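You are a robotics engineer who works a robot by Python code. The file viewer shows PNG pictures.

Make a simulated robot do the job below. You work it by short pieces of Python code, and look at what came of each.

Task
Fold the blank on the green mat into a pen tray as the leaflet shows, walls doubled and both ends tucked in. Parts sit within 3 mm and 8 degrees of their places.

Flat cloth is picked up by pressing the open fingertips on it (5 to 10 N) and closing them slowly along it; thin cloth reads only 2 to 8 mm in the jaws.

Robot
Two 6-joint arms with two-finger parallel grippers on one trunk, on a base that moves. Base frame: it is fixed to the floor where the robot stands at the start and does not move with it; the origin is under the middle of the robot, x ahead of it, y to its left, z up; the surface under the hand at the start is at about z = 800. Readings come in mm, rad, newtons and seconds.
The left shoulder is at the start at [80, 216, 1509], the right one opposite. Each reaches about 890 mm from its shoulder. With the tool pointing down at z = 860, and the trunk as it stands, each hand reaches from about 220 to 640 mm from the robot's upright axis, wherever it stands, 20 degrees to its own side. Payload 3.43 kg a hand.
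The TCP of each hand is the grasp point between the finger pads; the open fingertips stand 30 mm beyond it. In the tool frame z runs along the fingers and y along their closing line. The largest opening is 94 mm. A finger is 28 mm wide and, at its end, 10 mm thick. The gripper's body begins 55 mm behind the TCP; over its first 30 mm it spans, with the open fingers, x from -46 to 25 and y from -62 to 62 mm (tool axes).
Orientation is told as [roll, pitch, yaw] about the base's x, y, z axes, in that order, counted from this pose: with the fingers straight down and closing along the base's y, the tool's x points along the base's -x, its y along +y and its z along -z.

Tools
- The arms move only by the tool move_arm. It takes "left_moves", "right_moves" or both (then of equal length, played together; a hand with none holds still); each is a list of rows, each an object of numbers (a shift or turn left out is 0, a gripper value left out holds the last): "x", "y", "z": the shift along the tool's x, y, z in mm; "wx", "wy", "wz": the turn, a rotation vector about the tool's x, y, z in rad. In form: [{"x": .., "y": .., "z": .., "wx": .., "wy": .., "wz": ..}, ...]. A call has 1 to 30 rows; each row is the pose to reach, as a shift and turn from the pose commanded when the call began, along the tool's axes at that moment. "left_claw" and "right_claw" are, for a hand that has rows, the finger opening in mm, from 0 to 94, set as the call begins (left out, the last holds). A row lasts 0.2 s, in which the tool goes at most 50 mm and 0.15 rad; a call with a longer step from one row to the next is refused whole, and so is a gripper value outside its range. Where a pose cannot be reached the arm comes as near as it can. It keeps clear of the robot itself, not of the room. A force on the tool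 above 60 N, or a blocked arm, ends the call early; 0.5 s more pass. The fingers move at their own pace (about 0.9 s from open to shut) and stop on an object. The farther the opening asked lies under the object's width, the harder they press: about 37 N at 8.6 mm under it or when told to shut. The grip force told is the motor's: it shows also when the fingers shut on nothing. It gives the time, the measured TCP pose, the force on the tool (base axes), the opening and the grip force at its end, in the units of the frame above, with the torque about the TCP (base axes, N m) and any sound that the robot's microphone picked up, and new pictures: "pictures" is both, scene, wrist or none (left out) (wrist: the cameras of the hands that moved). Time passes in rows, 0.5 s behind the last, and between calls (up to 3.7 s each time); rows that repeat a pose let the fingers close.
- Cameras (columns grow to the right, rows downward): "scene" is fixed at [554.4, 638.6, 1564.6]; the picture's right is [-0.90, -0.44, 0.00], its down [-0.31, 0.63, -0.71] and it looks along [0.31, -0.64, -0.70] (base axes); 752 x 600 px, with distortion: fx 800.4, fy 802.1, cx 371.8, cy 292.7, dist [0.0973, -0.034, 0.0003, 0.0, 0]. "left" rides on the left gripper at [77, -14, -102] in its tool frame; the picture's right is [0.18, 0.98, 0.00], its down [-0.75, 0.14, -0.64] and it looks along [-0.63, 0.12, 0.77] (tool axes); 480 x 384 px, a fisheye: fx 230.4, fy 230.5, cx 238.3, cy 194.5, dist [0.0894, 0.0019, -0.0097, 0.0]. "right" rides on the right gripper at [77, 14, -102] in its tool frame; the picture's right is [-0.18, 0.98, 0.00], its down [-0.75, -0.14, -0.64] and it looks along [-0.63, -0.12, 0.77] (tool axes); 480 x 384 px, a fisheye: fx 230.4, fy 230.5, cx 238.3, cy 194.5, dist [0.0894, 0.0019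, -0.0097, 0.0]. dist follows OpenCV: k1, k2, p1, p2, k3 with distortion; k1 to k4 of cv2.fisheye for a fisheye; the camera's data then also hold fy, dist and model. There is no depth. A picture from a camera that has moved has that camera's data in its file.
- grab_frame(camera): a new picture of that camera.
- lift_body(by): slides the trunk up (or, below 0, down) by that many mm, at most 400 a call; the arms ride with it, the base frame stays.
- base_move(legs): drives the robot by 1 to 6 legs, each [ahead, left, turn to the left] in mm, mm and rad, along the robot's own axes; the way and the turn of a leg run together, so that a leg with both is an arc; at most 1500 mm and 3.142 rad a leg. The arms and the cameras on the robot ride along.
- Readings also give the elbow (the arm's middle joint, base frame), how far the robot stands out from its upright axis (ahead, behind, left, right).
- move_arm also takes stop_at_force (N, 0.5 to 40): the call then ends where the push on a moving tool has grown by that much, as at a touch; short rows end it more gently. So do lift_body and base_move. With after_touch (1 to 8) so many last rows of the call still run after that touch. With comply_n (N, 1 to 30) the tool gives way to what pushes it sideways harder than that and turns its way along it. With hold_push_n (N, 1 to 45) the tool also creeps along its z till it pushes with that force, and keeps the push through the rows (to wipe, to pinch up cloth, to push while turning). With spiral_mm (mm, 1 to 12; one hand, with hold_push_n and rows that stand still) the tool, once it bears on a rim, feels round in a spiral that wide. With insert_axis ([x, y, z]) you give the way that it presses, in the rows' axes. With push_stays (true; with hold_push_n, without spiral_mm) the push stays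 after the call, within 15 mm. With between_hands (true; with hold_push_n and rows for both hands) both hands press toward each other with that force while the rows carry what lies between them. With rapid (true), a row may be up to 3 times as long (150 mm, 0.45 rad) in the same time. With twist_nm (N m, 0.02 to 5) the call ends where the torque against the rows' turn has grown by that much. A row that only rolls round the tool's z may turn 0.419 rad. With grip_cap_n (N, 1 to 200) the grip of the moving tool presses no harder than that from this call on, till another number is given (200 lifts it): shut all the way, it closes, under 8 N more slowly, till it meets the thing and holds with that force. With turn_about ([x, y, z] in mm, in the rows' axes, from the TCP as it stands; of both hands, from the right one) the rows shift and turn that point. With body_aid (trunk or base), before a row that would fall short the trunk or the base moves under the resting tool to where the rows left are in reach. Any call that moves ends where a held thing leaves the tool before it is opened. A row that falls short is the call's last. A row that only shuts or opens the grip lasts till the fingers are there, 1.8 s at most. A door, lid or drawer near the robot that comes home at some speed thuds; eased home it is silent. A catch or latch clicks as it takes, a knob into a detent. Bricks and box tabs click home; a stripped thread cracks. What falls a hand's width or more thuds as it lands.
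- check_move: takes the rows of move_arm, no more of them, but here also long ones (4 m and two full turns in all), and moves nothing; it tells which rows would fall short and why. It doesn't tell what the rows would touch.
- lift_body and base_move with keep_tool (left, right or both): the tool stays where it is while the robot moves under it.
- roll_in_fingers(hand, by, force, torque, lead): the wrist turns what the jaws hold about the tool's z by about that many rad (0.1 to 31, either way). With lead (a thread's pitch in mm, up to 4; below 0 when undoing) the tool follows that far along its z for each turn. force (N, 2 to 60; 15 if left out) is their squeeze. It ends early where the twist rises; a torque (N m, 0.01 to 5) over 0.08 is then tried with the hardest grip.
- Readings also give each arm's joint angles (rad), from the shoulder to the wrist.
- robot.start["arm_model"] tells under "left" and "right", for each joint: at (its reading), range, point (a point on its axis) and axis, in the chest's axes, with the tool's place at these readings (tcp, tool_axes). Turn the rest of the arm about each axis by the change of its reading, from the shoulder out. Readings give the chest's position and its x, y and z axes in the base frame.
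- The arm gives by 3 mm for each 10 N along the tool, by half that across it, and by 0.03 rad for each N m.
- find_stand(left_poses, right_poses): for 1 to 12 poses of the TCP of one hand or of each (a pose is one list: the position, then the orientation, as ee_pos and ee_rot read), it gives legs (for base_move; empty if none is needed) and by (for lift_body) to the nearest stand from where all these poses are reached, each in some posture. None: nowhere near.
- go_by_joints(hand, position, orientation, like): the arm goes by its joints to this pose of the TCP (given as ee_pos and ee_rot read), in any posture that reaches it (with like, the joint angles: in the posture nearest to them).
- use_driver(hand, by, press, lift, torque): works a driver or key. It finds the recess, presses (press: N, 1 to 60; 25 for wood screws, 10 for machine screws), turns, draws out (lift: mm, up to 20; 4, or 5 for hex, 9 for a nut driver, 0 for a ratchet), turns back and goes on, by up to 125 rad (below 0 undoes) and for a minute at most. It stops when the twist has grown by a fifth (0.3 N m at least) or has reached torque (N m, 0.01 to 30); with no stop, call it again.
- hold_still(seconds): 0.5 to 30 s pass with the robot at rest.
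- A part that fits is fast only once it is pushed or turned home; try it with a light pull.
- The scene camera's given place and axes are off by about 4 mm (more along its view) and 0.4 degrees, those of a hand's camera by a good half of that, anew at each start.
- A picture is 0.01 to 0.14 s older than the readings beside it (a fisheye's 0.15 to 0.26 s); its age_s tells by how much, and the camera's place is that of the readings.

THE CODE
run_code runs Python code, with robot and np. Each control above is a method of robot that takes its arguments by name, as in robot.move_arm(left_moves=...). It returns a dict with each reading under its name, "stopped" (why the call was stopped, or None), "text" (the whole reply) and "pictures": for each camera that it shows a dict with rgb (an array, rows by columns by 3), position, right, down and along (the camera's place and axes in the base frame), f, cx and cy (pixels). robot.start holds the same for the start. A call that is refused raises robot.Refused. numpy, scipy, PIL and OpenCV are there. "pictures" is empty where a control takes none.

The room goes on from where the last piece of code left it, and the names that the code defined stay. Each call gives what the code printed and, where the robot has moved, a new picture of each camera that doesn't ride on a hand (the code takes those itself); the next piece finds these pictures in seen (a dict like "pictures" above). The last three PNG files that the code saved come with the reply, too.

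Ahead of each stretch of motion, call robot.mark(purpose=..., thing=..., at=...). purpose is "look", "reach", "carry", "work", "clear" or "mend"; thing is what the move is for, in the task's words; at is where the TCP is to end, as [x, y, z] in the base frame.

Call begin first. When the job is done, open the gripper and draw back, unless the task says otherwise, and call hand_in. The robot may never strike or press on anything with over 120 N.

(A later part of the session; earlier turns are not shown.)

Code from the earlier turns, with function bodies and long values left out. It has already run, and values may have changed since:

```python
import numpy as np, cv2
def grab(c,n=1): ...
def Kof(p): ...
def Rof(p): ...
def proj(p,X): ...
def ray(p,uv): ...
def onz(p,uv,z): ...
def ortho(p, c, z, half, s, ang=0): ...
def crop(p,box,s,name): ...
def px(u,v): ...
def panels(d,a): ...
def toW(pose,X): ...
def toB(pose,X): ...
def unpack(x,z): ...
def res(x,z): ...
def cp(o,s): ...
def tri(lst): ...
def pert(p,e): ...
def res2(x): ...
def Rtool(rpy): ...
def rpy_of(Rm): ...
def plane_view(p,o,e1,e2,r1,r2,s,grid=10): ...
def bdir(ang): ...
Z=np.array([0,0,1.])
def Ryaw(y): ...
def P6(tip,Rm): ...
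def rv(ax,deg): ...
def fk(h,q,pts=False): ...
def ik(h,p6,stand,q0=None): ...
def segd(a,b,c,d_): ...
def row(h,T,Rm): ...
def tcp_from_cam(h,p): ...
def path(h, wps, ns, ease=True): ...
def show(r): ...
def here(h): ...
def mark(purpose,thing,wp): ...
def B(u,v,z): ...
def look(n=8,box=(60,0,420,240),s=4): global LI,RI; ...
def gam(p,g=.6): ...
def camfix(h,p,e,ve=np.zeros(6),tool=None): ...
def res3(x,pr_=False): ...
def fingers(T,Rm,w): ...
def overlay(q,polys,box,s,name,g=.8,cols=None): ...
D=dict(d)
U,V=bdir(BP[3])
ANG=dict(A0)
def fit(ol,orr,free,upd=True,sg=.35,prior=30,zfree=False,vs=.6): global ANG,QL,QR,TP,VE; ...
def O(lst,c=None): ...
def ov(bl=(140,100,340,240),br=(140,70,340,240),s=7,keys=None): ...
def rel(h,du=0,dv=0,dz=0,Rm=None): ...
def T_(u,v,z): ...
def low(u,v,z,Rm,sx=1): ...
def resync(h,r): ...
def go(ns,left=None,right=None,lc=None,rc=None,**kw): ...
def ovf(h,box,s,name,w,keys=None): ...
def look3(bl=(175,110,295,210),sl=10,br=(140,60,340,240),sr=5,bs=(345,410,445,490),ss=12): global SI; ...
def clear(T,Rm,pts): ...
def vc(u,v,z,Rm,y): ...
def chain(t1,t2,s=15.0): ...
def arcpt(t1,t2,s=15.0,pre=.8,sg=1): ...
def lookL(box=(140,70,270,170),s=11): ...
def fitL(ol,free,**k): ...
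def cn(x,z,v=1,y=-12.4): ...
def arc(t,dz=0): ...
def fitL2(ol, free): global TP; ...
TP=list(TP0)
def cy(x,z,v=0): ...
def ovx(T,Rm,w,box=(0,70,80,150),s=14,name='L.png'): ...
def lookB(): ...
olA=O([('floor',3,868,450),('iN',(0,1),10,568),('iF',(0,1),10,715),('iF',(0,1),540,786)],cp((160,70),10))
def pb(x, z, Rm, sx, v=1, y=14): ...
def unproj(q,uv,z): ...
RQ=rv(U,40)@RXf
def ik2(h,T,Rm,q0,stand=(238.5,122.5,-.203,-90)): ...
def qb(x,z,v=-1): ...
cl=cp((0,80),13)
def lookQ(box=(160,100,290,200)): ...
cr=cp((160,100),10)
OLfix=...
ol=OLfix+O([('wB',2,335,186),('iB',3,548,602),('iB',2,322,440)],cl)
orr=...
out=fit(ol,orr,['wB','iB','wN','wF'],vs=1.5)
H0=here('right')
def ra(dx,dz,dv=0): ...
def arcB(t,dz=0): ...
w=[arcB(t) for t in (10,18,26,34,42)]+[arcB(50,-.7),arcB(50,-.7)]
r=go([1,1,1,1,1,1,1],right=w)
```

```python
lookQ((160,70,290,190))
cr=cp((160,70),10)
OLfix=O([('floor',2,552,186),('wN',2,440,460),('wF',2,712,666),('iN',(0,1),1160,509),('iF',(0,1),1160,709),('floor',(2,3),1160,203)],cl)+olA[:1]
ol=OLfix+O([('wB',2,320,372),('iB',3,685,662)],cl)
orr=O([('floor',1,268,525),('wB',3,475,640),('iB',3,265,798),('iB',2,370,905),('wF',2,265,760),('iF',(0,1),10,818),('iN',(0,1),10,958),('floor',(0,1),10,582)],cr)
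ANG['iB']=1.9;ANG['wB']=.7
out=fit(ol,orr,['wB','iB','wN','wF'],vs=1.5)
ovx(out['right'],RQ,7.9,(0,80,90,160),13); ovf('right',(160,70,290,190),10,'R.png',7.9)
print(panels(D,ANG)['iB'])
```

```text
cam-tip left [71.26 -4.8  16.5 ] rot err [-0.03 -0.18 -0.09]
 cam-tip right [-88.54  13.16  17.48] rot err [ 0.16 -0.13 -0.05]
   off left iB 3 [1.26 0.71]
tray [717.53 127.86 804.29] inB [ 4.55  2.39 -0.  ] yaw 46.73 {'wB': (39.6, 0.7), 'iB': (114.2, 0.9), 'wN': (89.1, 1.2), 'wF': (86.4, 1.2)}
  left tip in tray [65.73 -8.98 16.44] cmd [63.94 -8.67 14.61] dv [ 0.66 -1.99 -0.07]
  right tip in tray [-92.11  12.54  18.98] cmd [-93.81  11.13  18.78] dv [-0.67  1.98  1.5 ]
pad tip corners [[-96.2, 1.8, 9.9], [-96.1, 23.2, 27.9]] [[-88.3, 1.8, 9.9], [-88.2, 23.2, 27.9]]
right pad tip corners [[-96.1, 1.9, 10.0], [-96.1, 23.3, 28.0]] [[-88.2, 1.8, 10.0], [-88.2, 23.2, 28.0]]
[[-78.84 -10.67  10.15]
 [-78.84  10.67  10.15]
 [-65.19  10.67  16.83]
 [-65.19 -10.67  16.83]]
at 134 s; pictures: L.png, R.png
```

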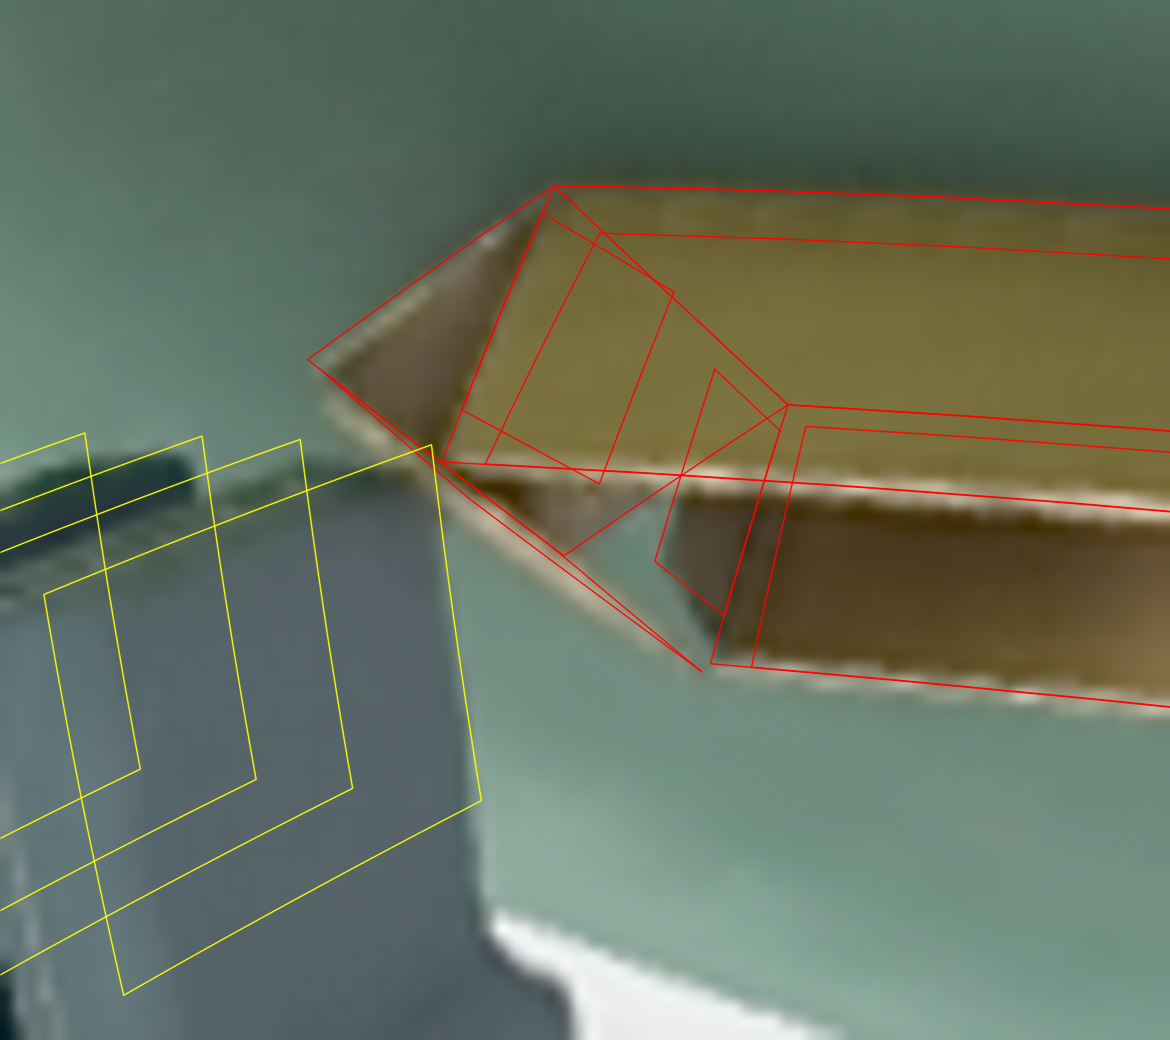

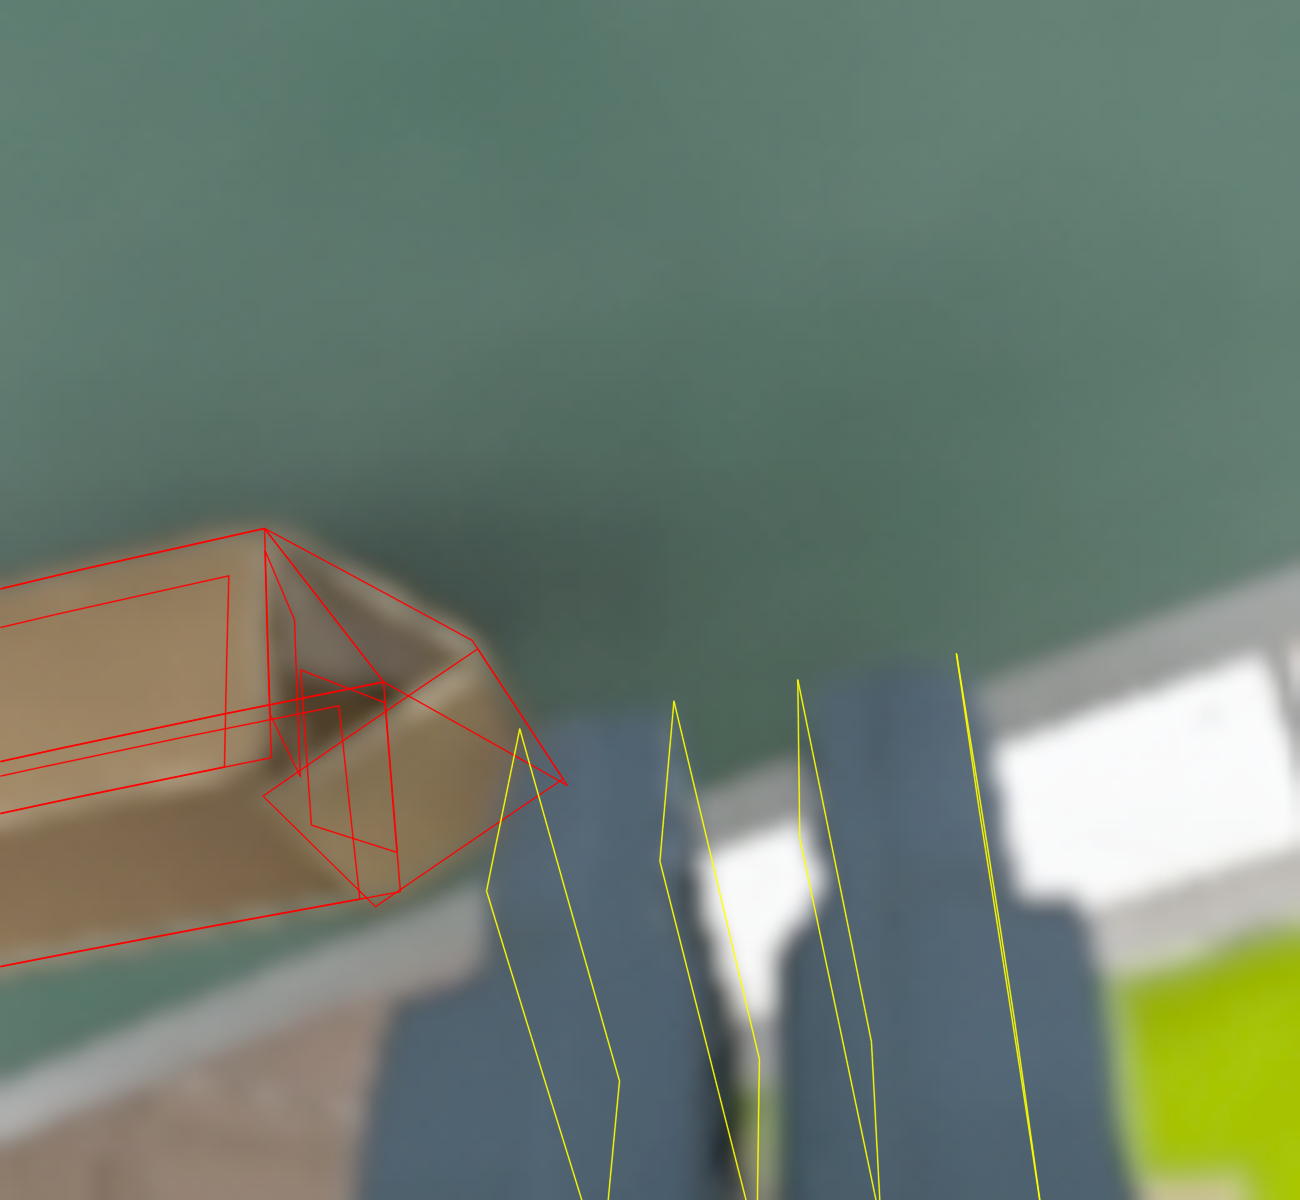

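```python
H0=here('right')
w=[ra(1.5,1.2,-.3),ra(4.5,2.2,-1),ra(4.5,2.2,-1)]
r=go([1,2,2],right=w)
print(r['left_mean force'],r['right_mean force'])
lookQ((160,70,290,190))
```

```text
t 135.3 stopped None []
  left tipB [70.18 -6.48 16.36] cmd [68.48 -6.33 14.61] F [1.3, 0.2, 2.8] w 0.8 g 36.6
  right tipB [-83.56  11.72  21.68] cmd [-84.75  12.6   20.98] F [-2.0, -0.4, 3.1] w 7.6 g 0.1
[1.6, 0.34, 2.86] [-1.8, -0.42, 2.72]
 cam-tip left [71.2  -4.71 16.51] rot err [-0.08 -0.18 -0.12]
 cam-tip right [-82.72  12.45  21.09] rot err [ 0.14 -0.42 -0.03]
at 136 s; pictures: scene, L.png, R.png
```

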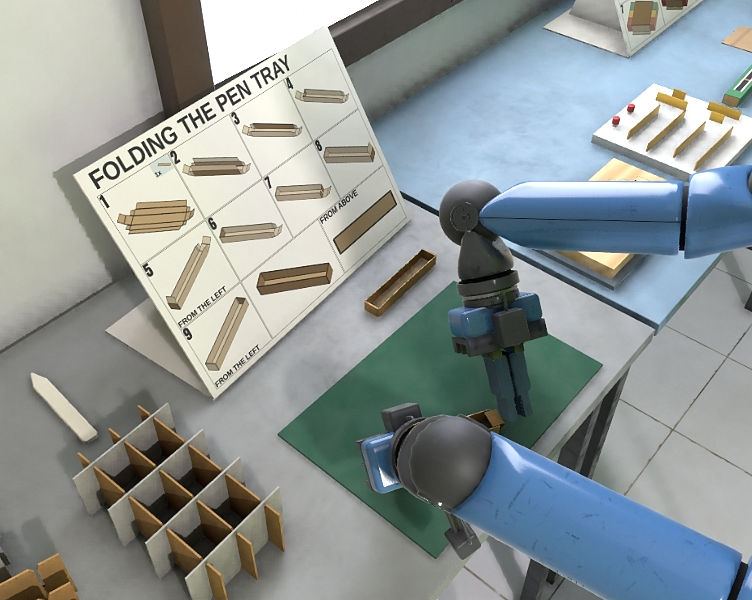

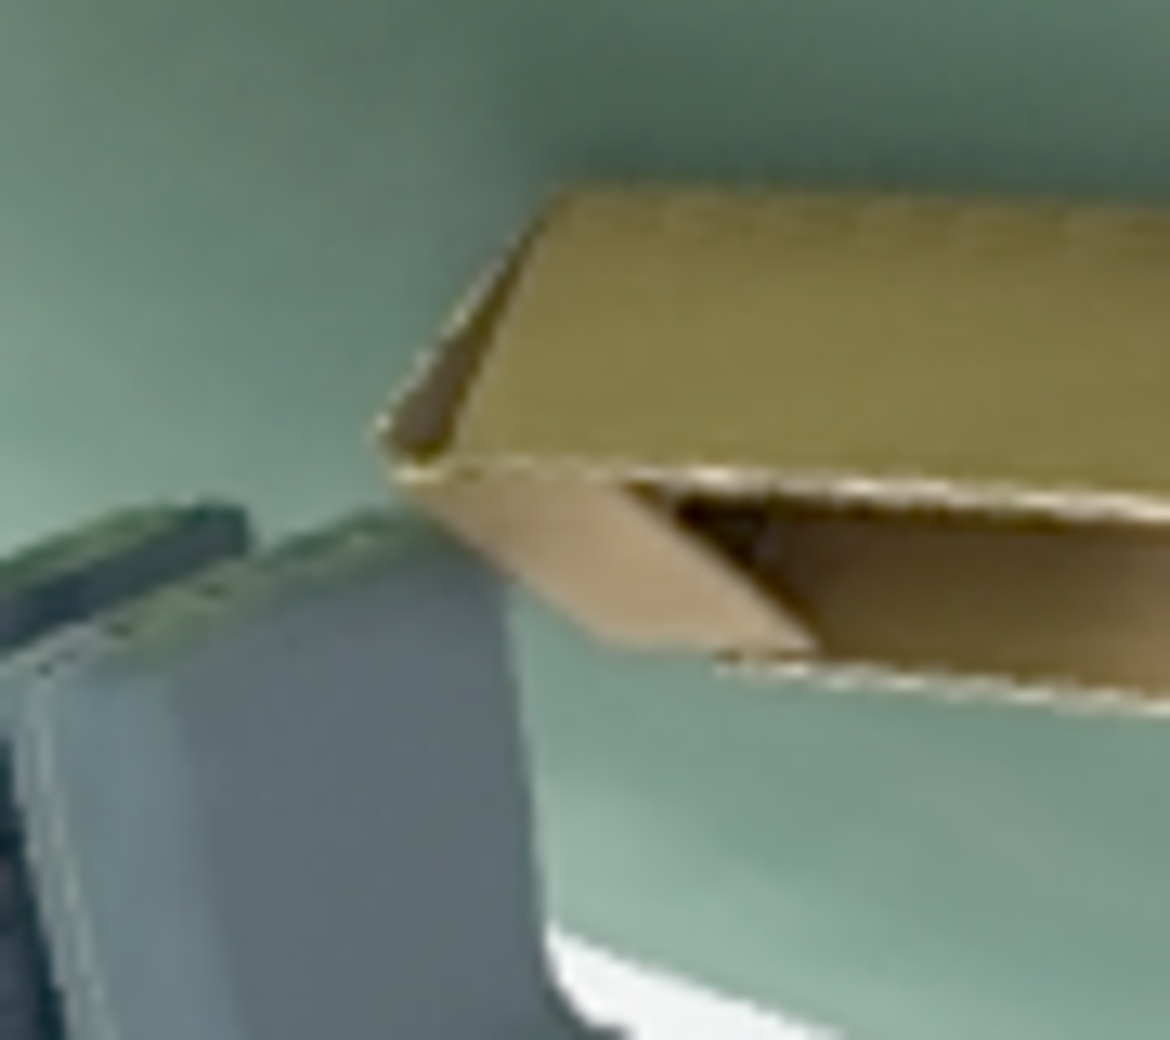

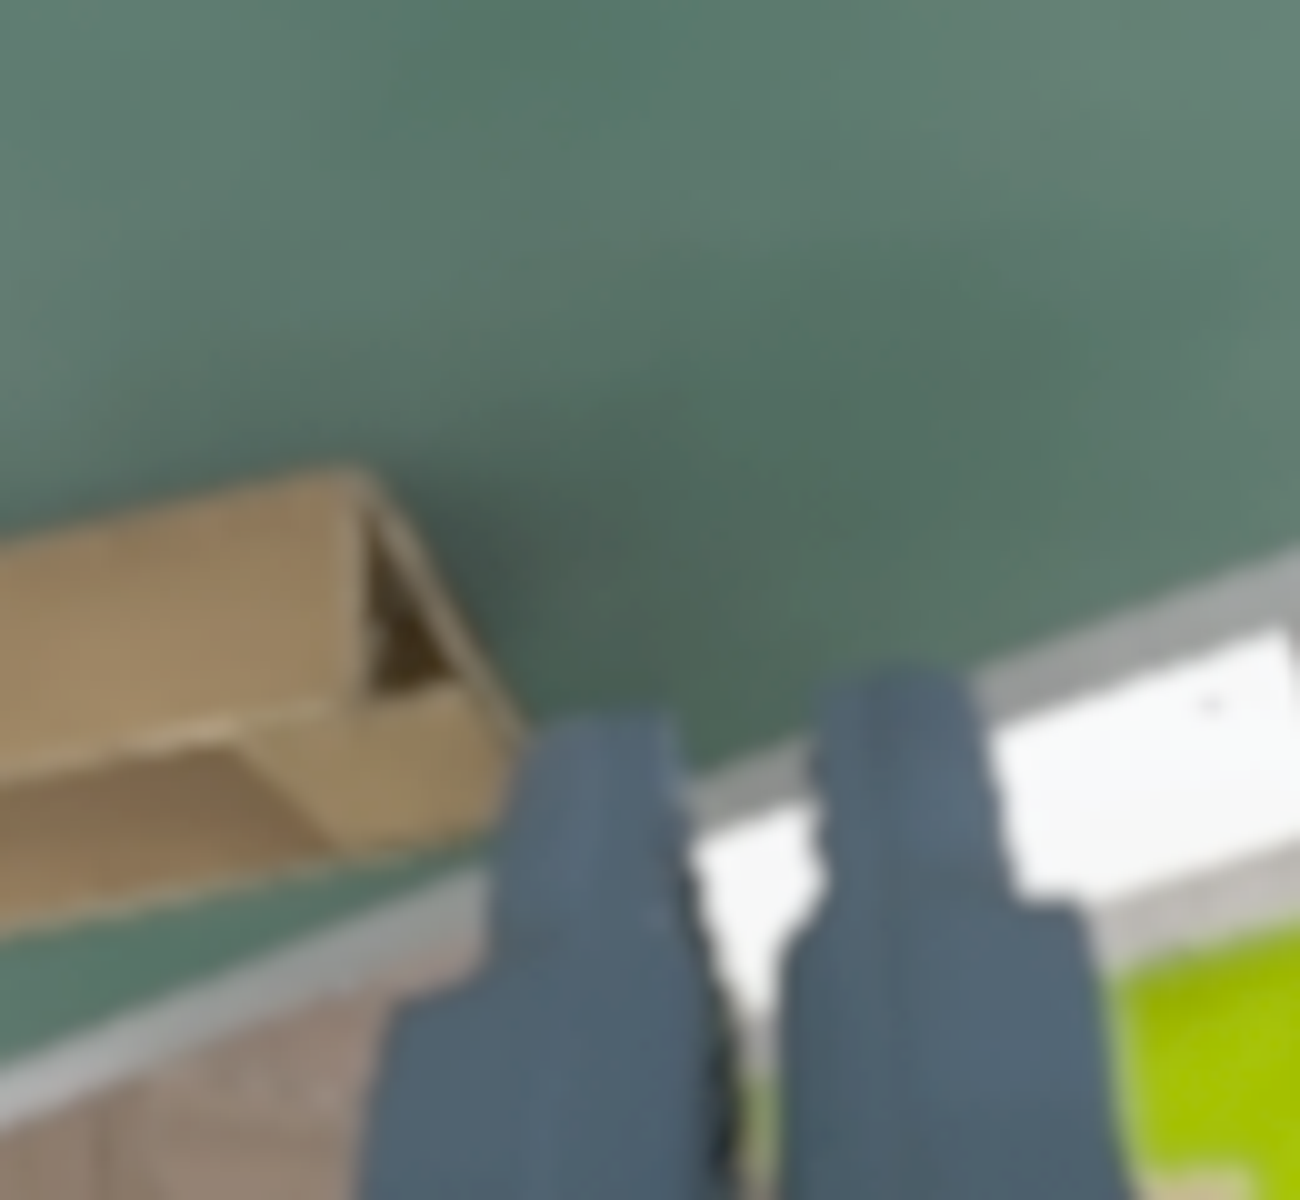

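```python
H0=here('right')
w=[ra(2.7,1.4),ra(5.8,2.0),ra(5.8,2.0)]
r=go([2,2,2],right=w)
print(r['left_mean force'],r['right_mean force'])
lookQ((160,70,290,190))
```

```text
t 138.3 stopped None []
  left tipB [69.91 -6.61 16.36] cmd [68.48 -6.33 14.61] F [-0.5, -0.6, 2.5] w 0.8 g 37.0
  right tipB [-78.88  13.13  22.28] cmd [-78.95  12.6   22.98] F [-1.3, 0.1, 0.1] w 8.0 g 0.0
[0.79, -0.39, 3.12] [0.03, -0.04, 0.68]
 cam-tip left [70.95 -4.85 16.52] rot err [ 0.04 -0.15 -0.15]
 cam-tip right [-77.42  12.64  23.09] rot err [ 0.24 -0.25 -0.1 ]
at 139 s; pictures: scene, L.png, R.png
```

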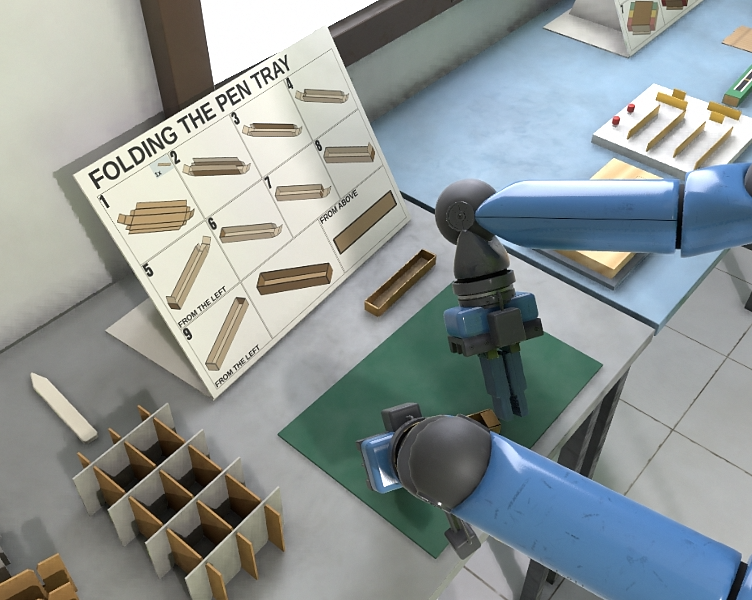

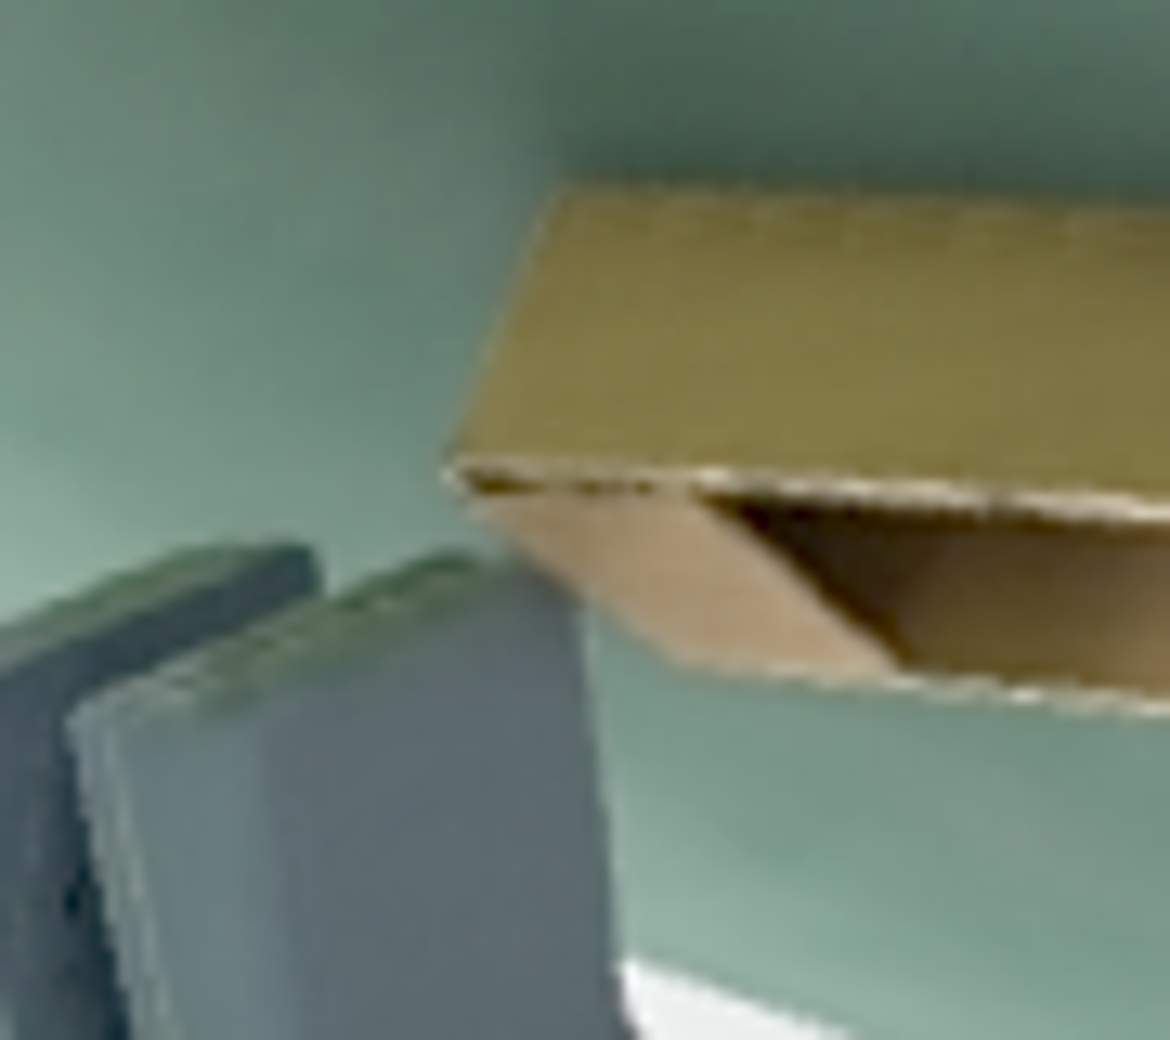

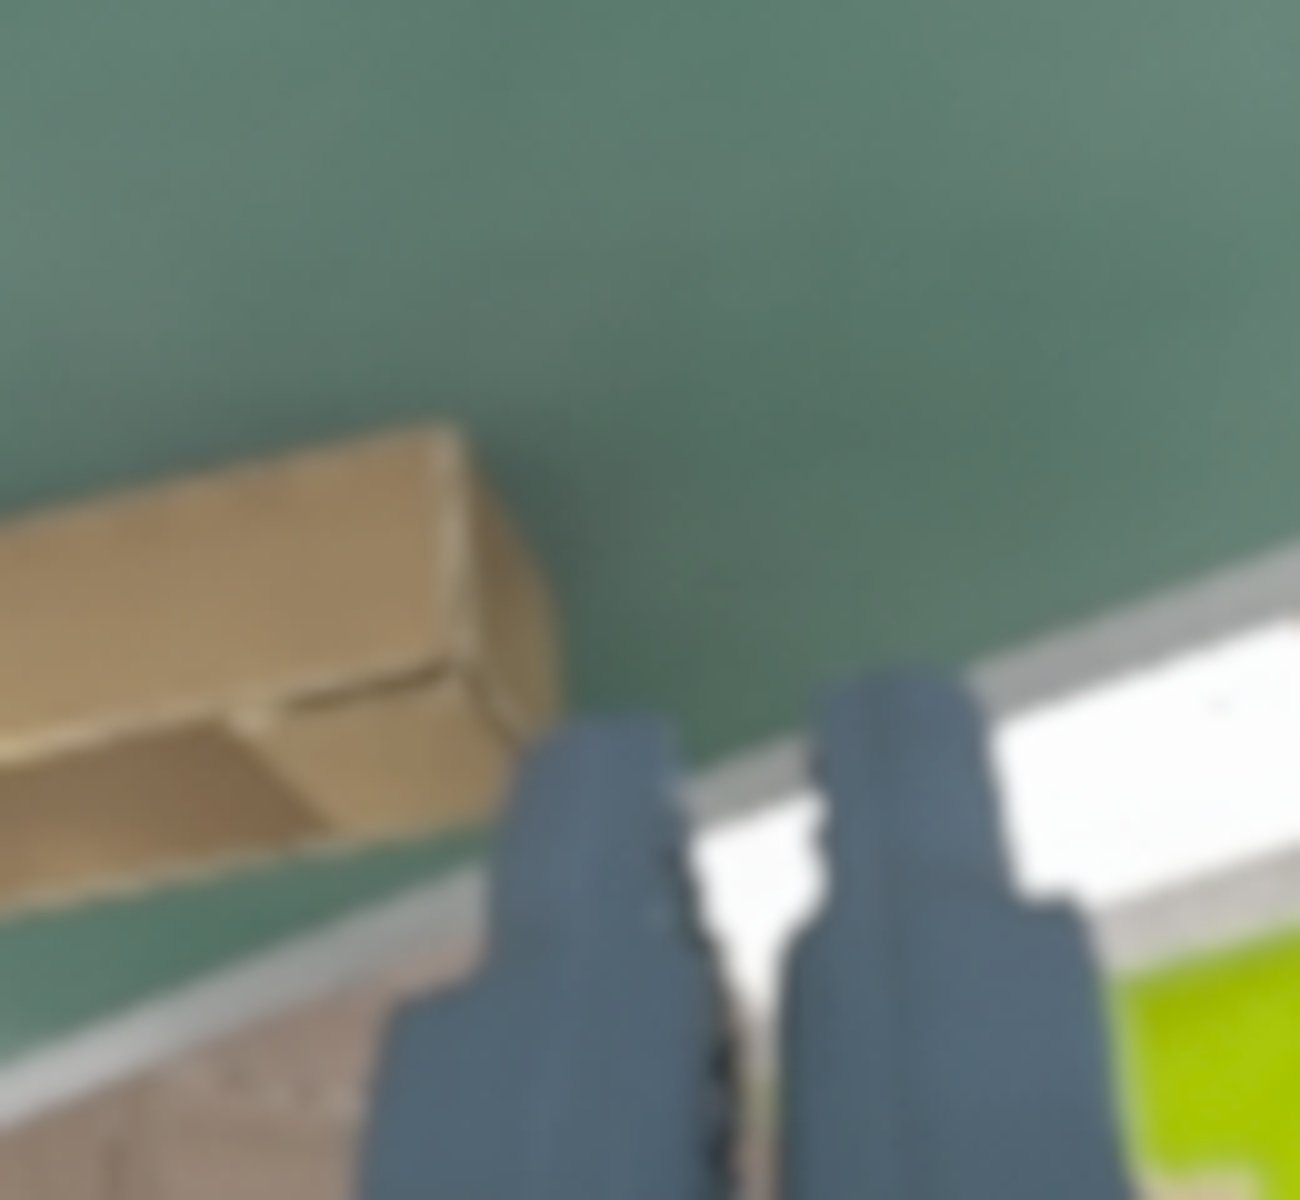

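```python
ol=OLfix+O([('wB',2,443,470),('iB',3,895,675),('wB',3,680,668)],cl)
orr=O([('floor',1,448,425),('wB',3,465,655),('iB',3,228,718),('iB',2,335,835),('iF',(0,1),10,750),('iN',(0,1),10,905),('floor',(0,1),10,522),('floor',2,548,590)],cr)
ANG['iB']=1.57;ANG['wB']=1.5
out=fit(ol,orr,['wB','iB','wN','wF'],vs=1.5)
ovx(out['right'],RQ,7.9,(0,80,90,160),13); ovf('right',(160,70,290,190),10,'R.png',7.9)
```

```text
off left wB 3 [ 1.21 -0.35]
tray [717.   127.73 804.29] inB [ 4.09  2.68 -0.  ] yaw 46.99 {'wB': (89.8, 0.8), 'iB': (90.0, 1.0), 'wN': (88.8, 1.1), 'wF': (86.8, 1.4)}
  left tip in tray [65.72 -9.67 16.09] cmd [64.35 -9.24 14.61] dv [ 0.63 -2.1  -0.43]
  right tip in tray [-80.37  12.14  23.74] cmd [-83.01  10.22  22.98] dv [-0.63  2.1   0.65]
pad tip corners [[-84.5, 1.3, 14.7], [-84.4, 22.8, 32.7]] [[-76.6, 1.3, 14.7], [-76.5, 22.7, 32.7]]
right pad tip corners [[-84.4, 1.5, 14.7], [-84.3, 22.9, 32.8]] [[-76.5, 1.4, 14.7], [-76.4, 22.8, 32.8]]
at 139 s; pictures: L.png, R.png
```

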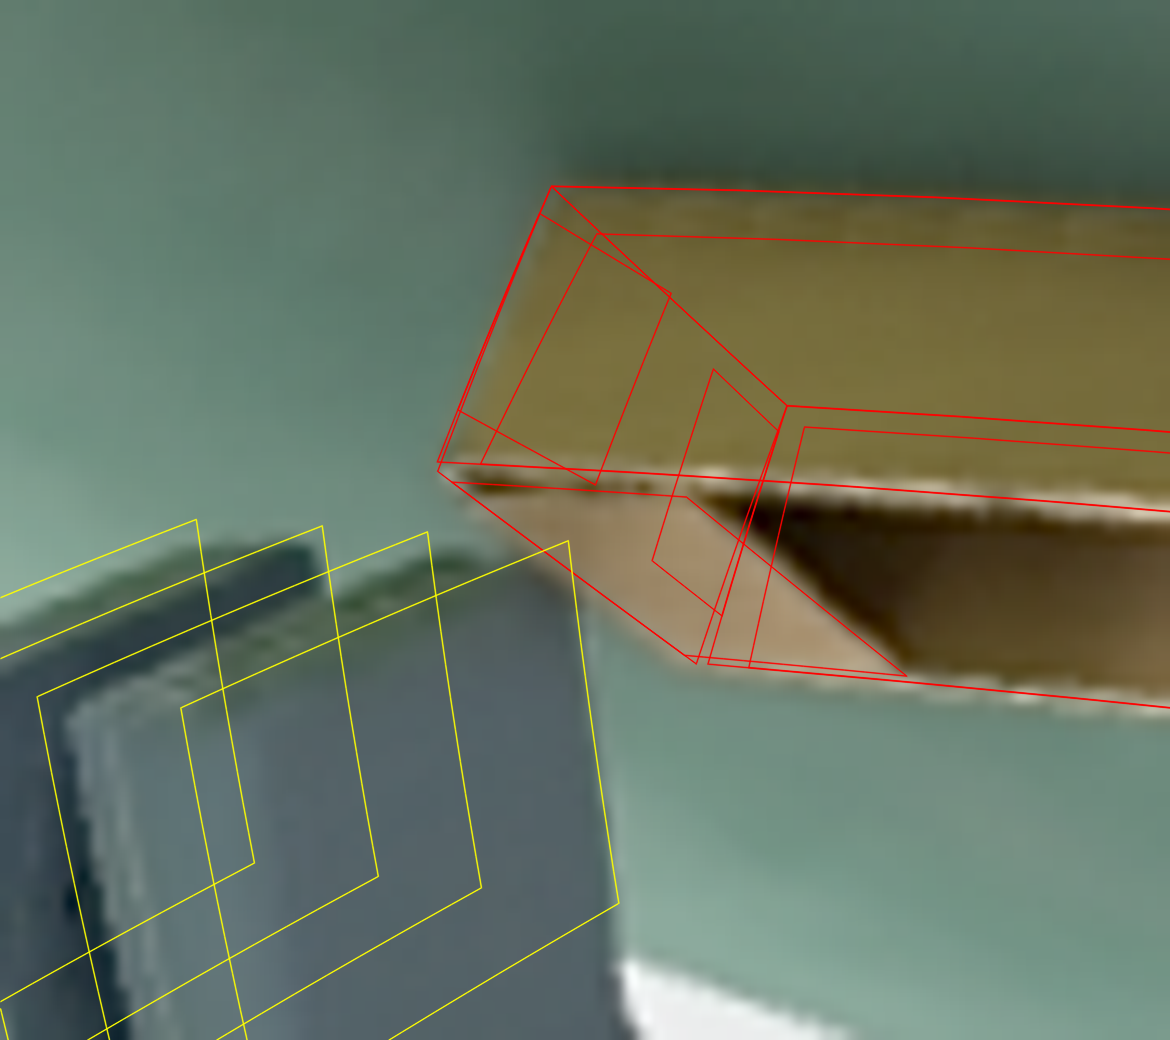

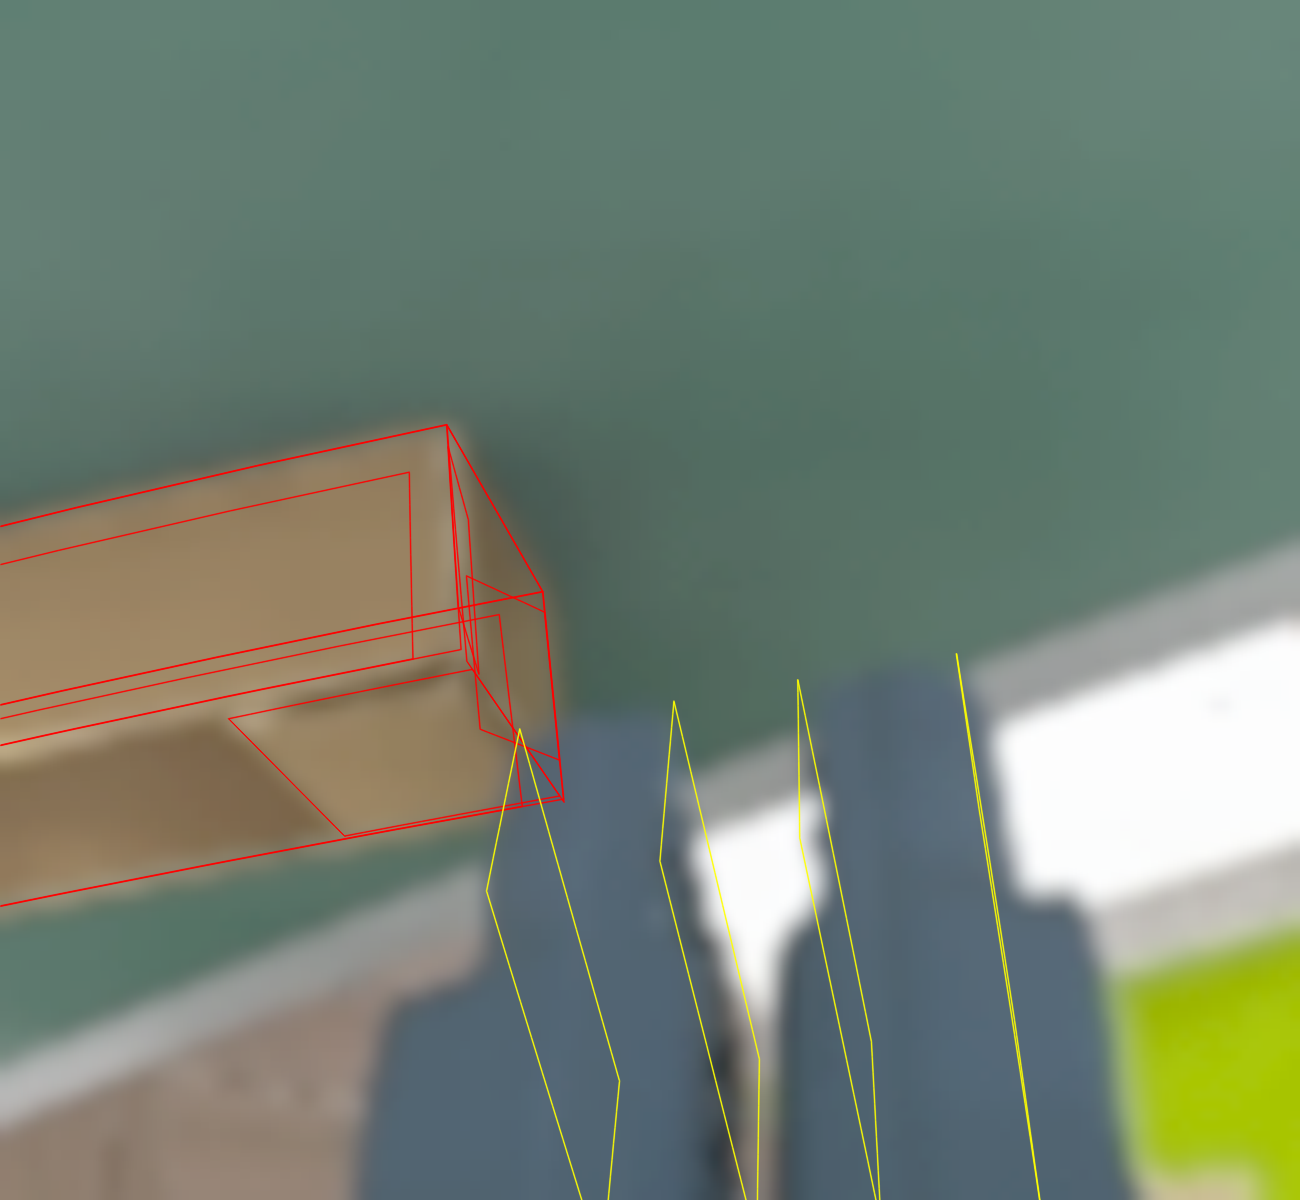

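```python
H0=here('right')
w=[ra(0,2.0,-.3),ra(2,2.4,-.7),ra(13,1.9,-2.3),ra(14.5,-0.3,-2.3),ra(15.3,-1.3,-2.3),ra(15.3,-1.3,-2.3)]
mark('work','right end flap',ra(14.5,-7.5,-2.3))
r=go([1,1,3,1,1,2],right=w)
print(r['left_mean force'],r['right_mean force'])
lookQ((160,70,290,190))
```

```text
t 140.4 stopped None []
  left tipB [70.05 -6.57 16.32] cmd [68.48 -6.33 14.61] F [0.1, -0.9, 3.5] w 0.7 g 36.7
  right tipB [-63.35   9.61  22.48] cmd [-63.65  10.3   21.68] F [0.1, -0.2, 0.0] w 8.0 g 0.2
[0.02, -0.41, 4.13] [-0.16, 0.0, 0.26]
 cam-tip left [70.3  -5.41 17.29] rot err [ 0.12 -0.14 -0.11]
 cam-tip right [-63.58  10.08  21.08] rot err [ 0.18 -0.17 -0.02]
at 140 s; pictures: scene, L.png, R.png
```

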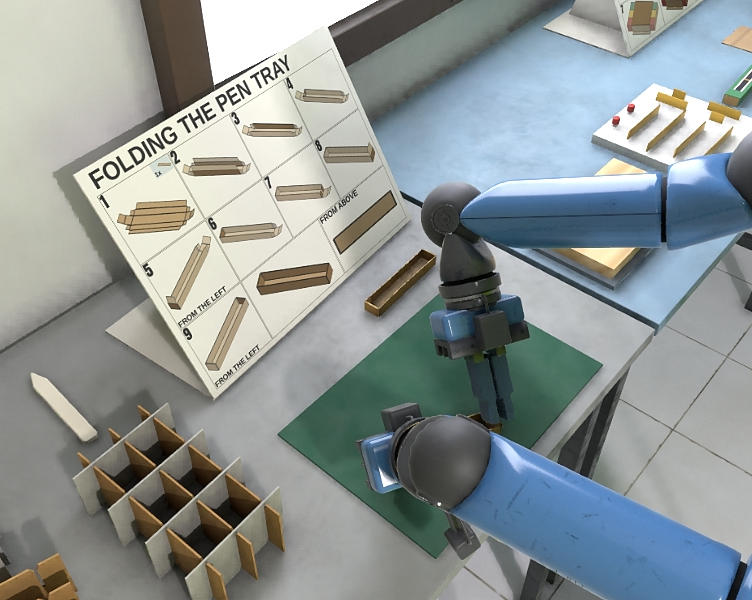

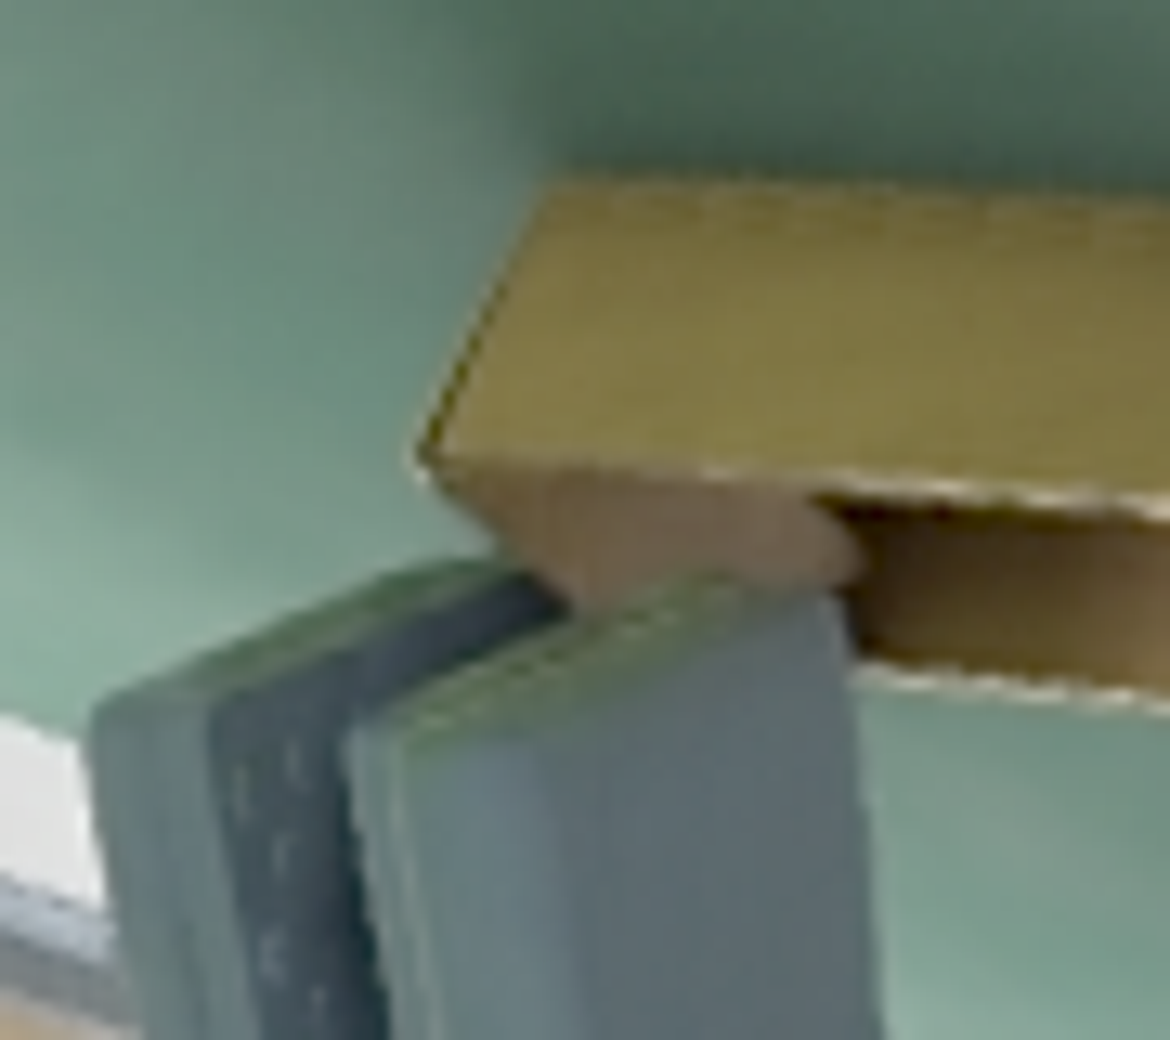

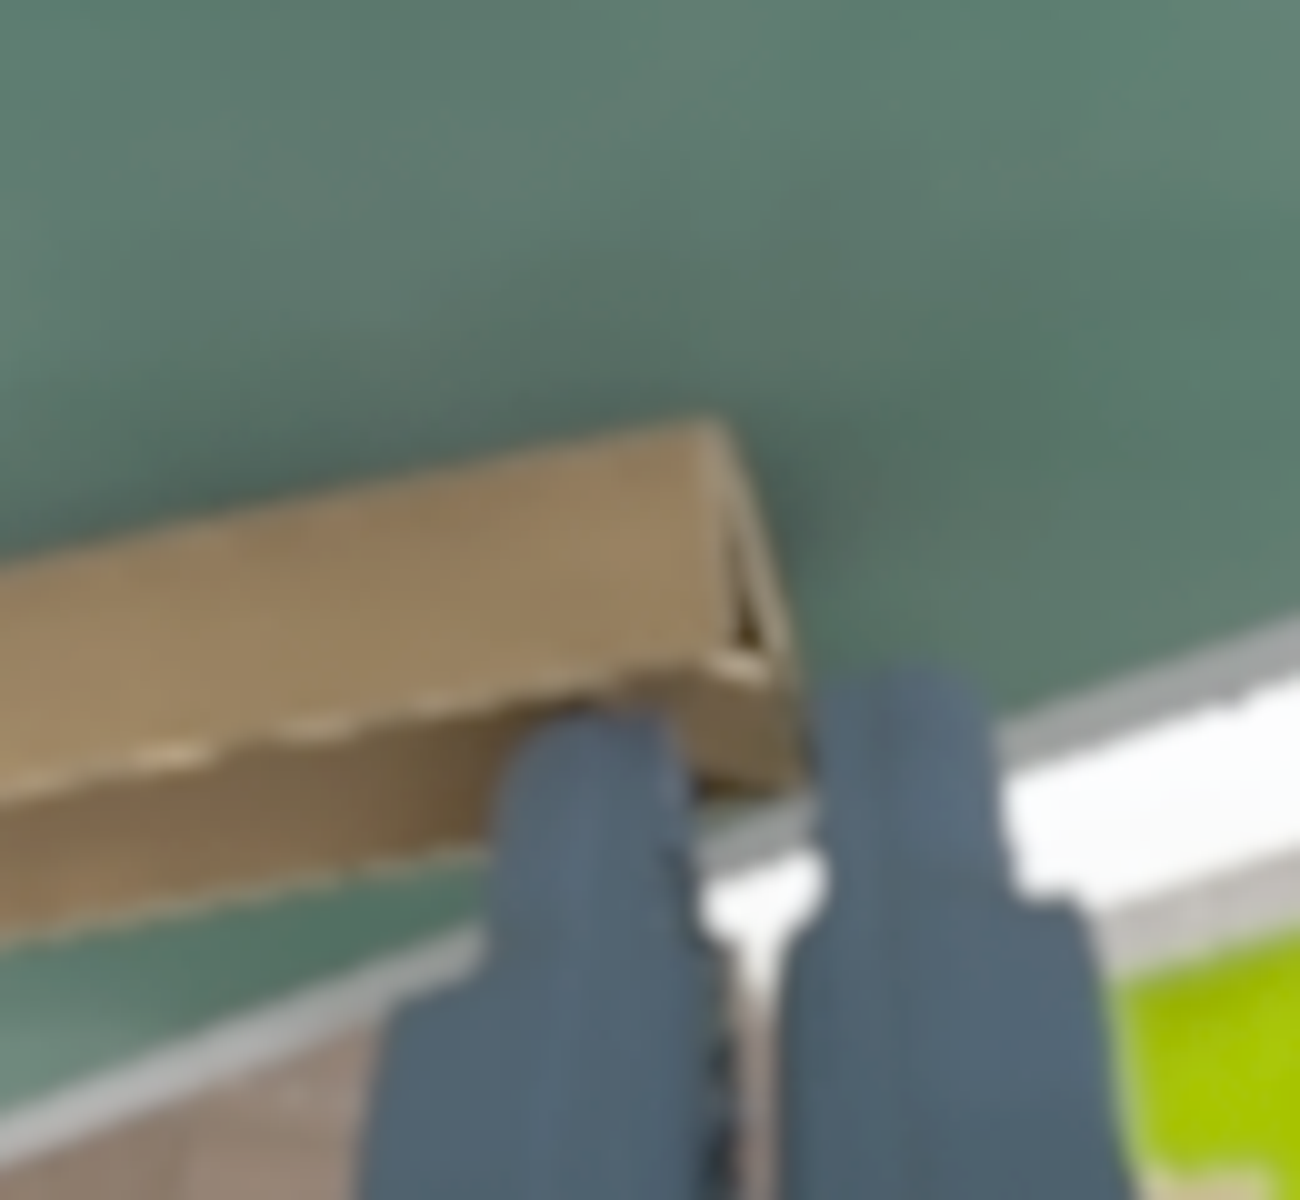

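```python
H0=here('right')
w=[ra(1.8,-1.5),ra(1.8,-4),ra(1.2,-6.0),ra(1.2,-6.0)]
r=go([2,2,2,1],right=w)
lookQ((160,70,290,190))
```

```text
t 141.9 stopped None []
  left tipB [69.98 -6.5  16.32] cmd [68.48 -6.33 14.61] F [-0.1, -0.5, 3.4] w 0.7 g 37.3
  right tipB [-61.88  10.27  14.68] cmd [-62.45  10.3   15.68] F [-0.1, 0.7, 0.1] w 8.0 g 0.1
 cam-tip left [70.28 -5.41 17.27] rot err [ 0.12 -0.14 -0.11]
 cam-tip right [-60.96  10.28  14.73] rot err [ 0.26 -0.19 -0.  ]
at 142 s; pictures: scene, L.png, R.png
```

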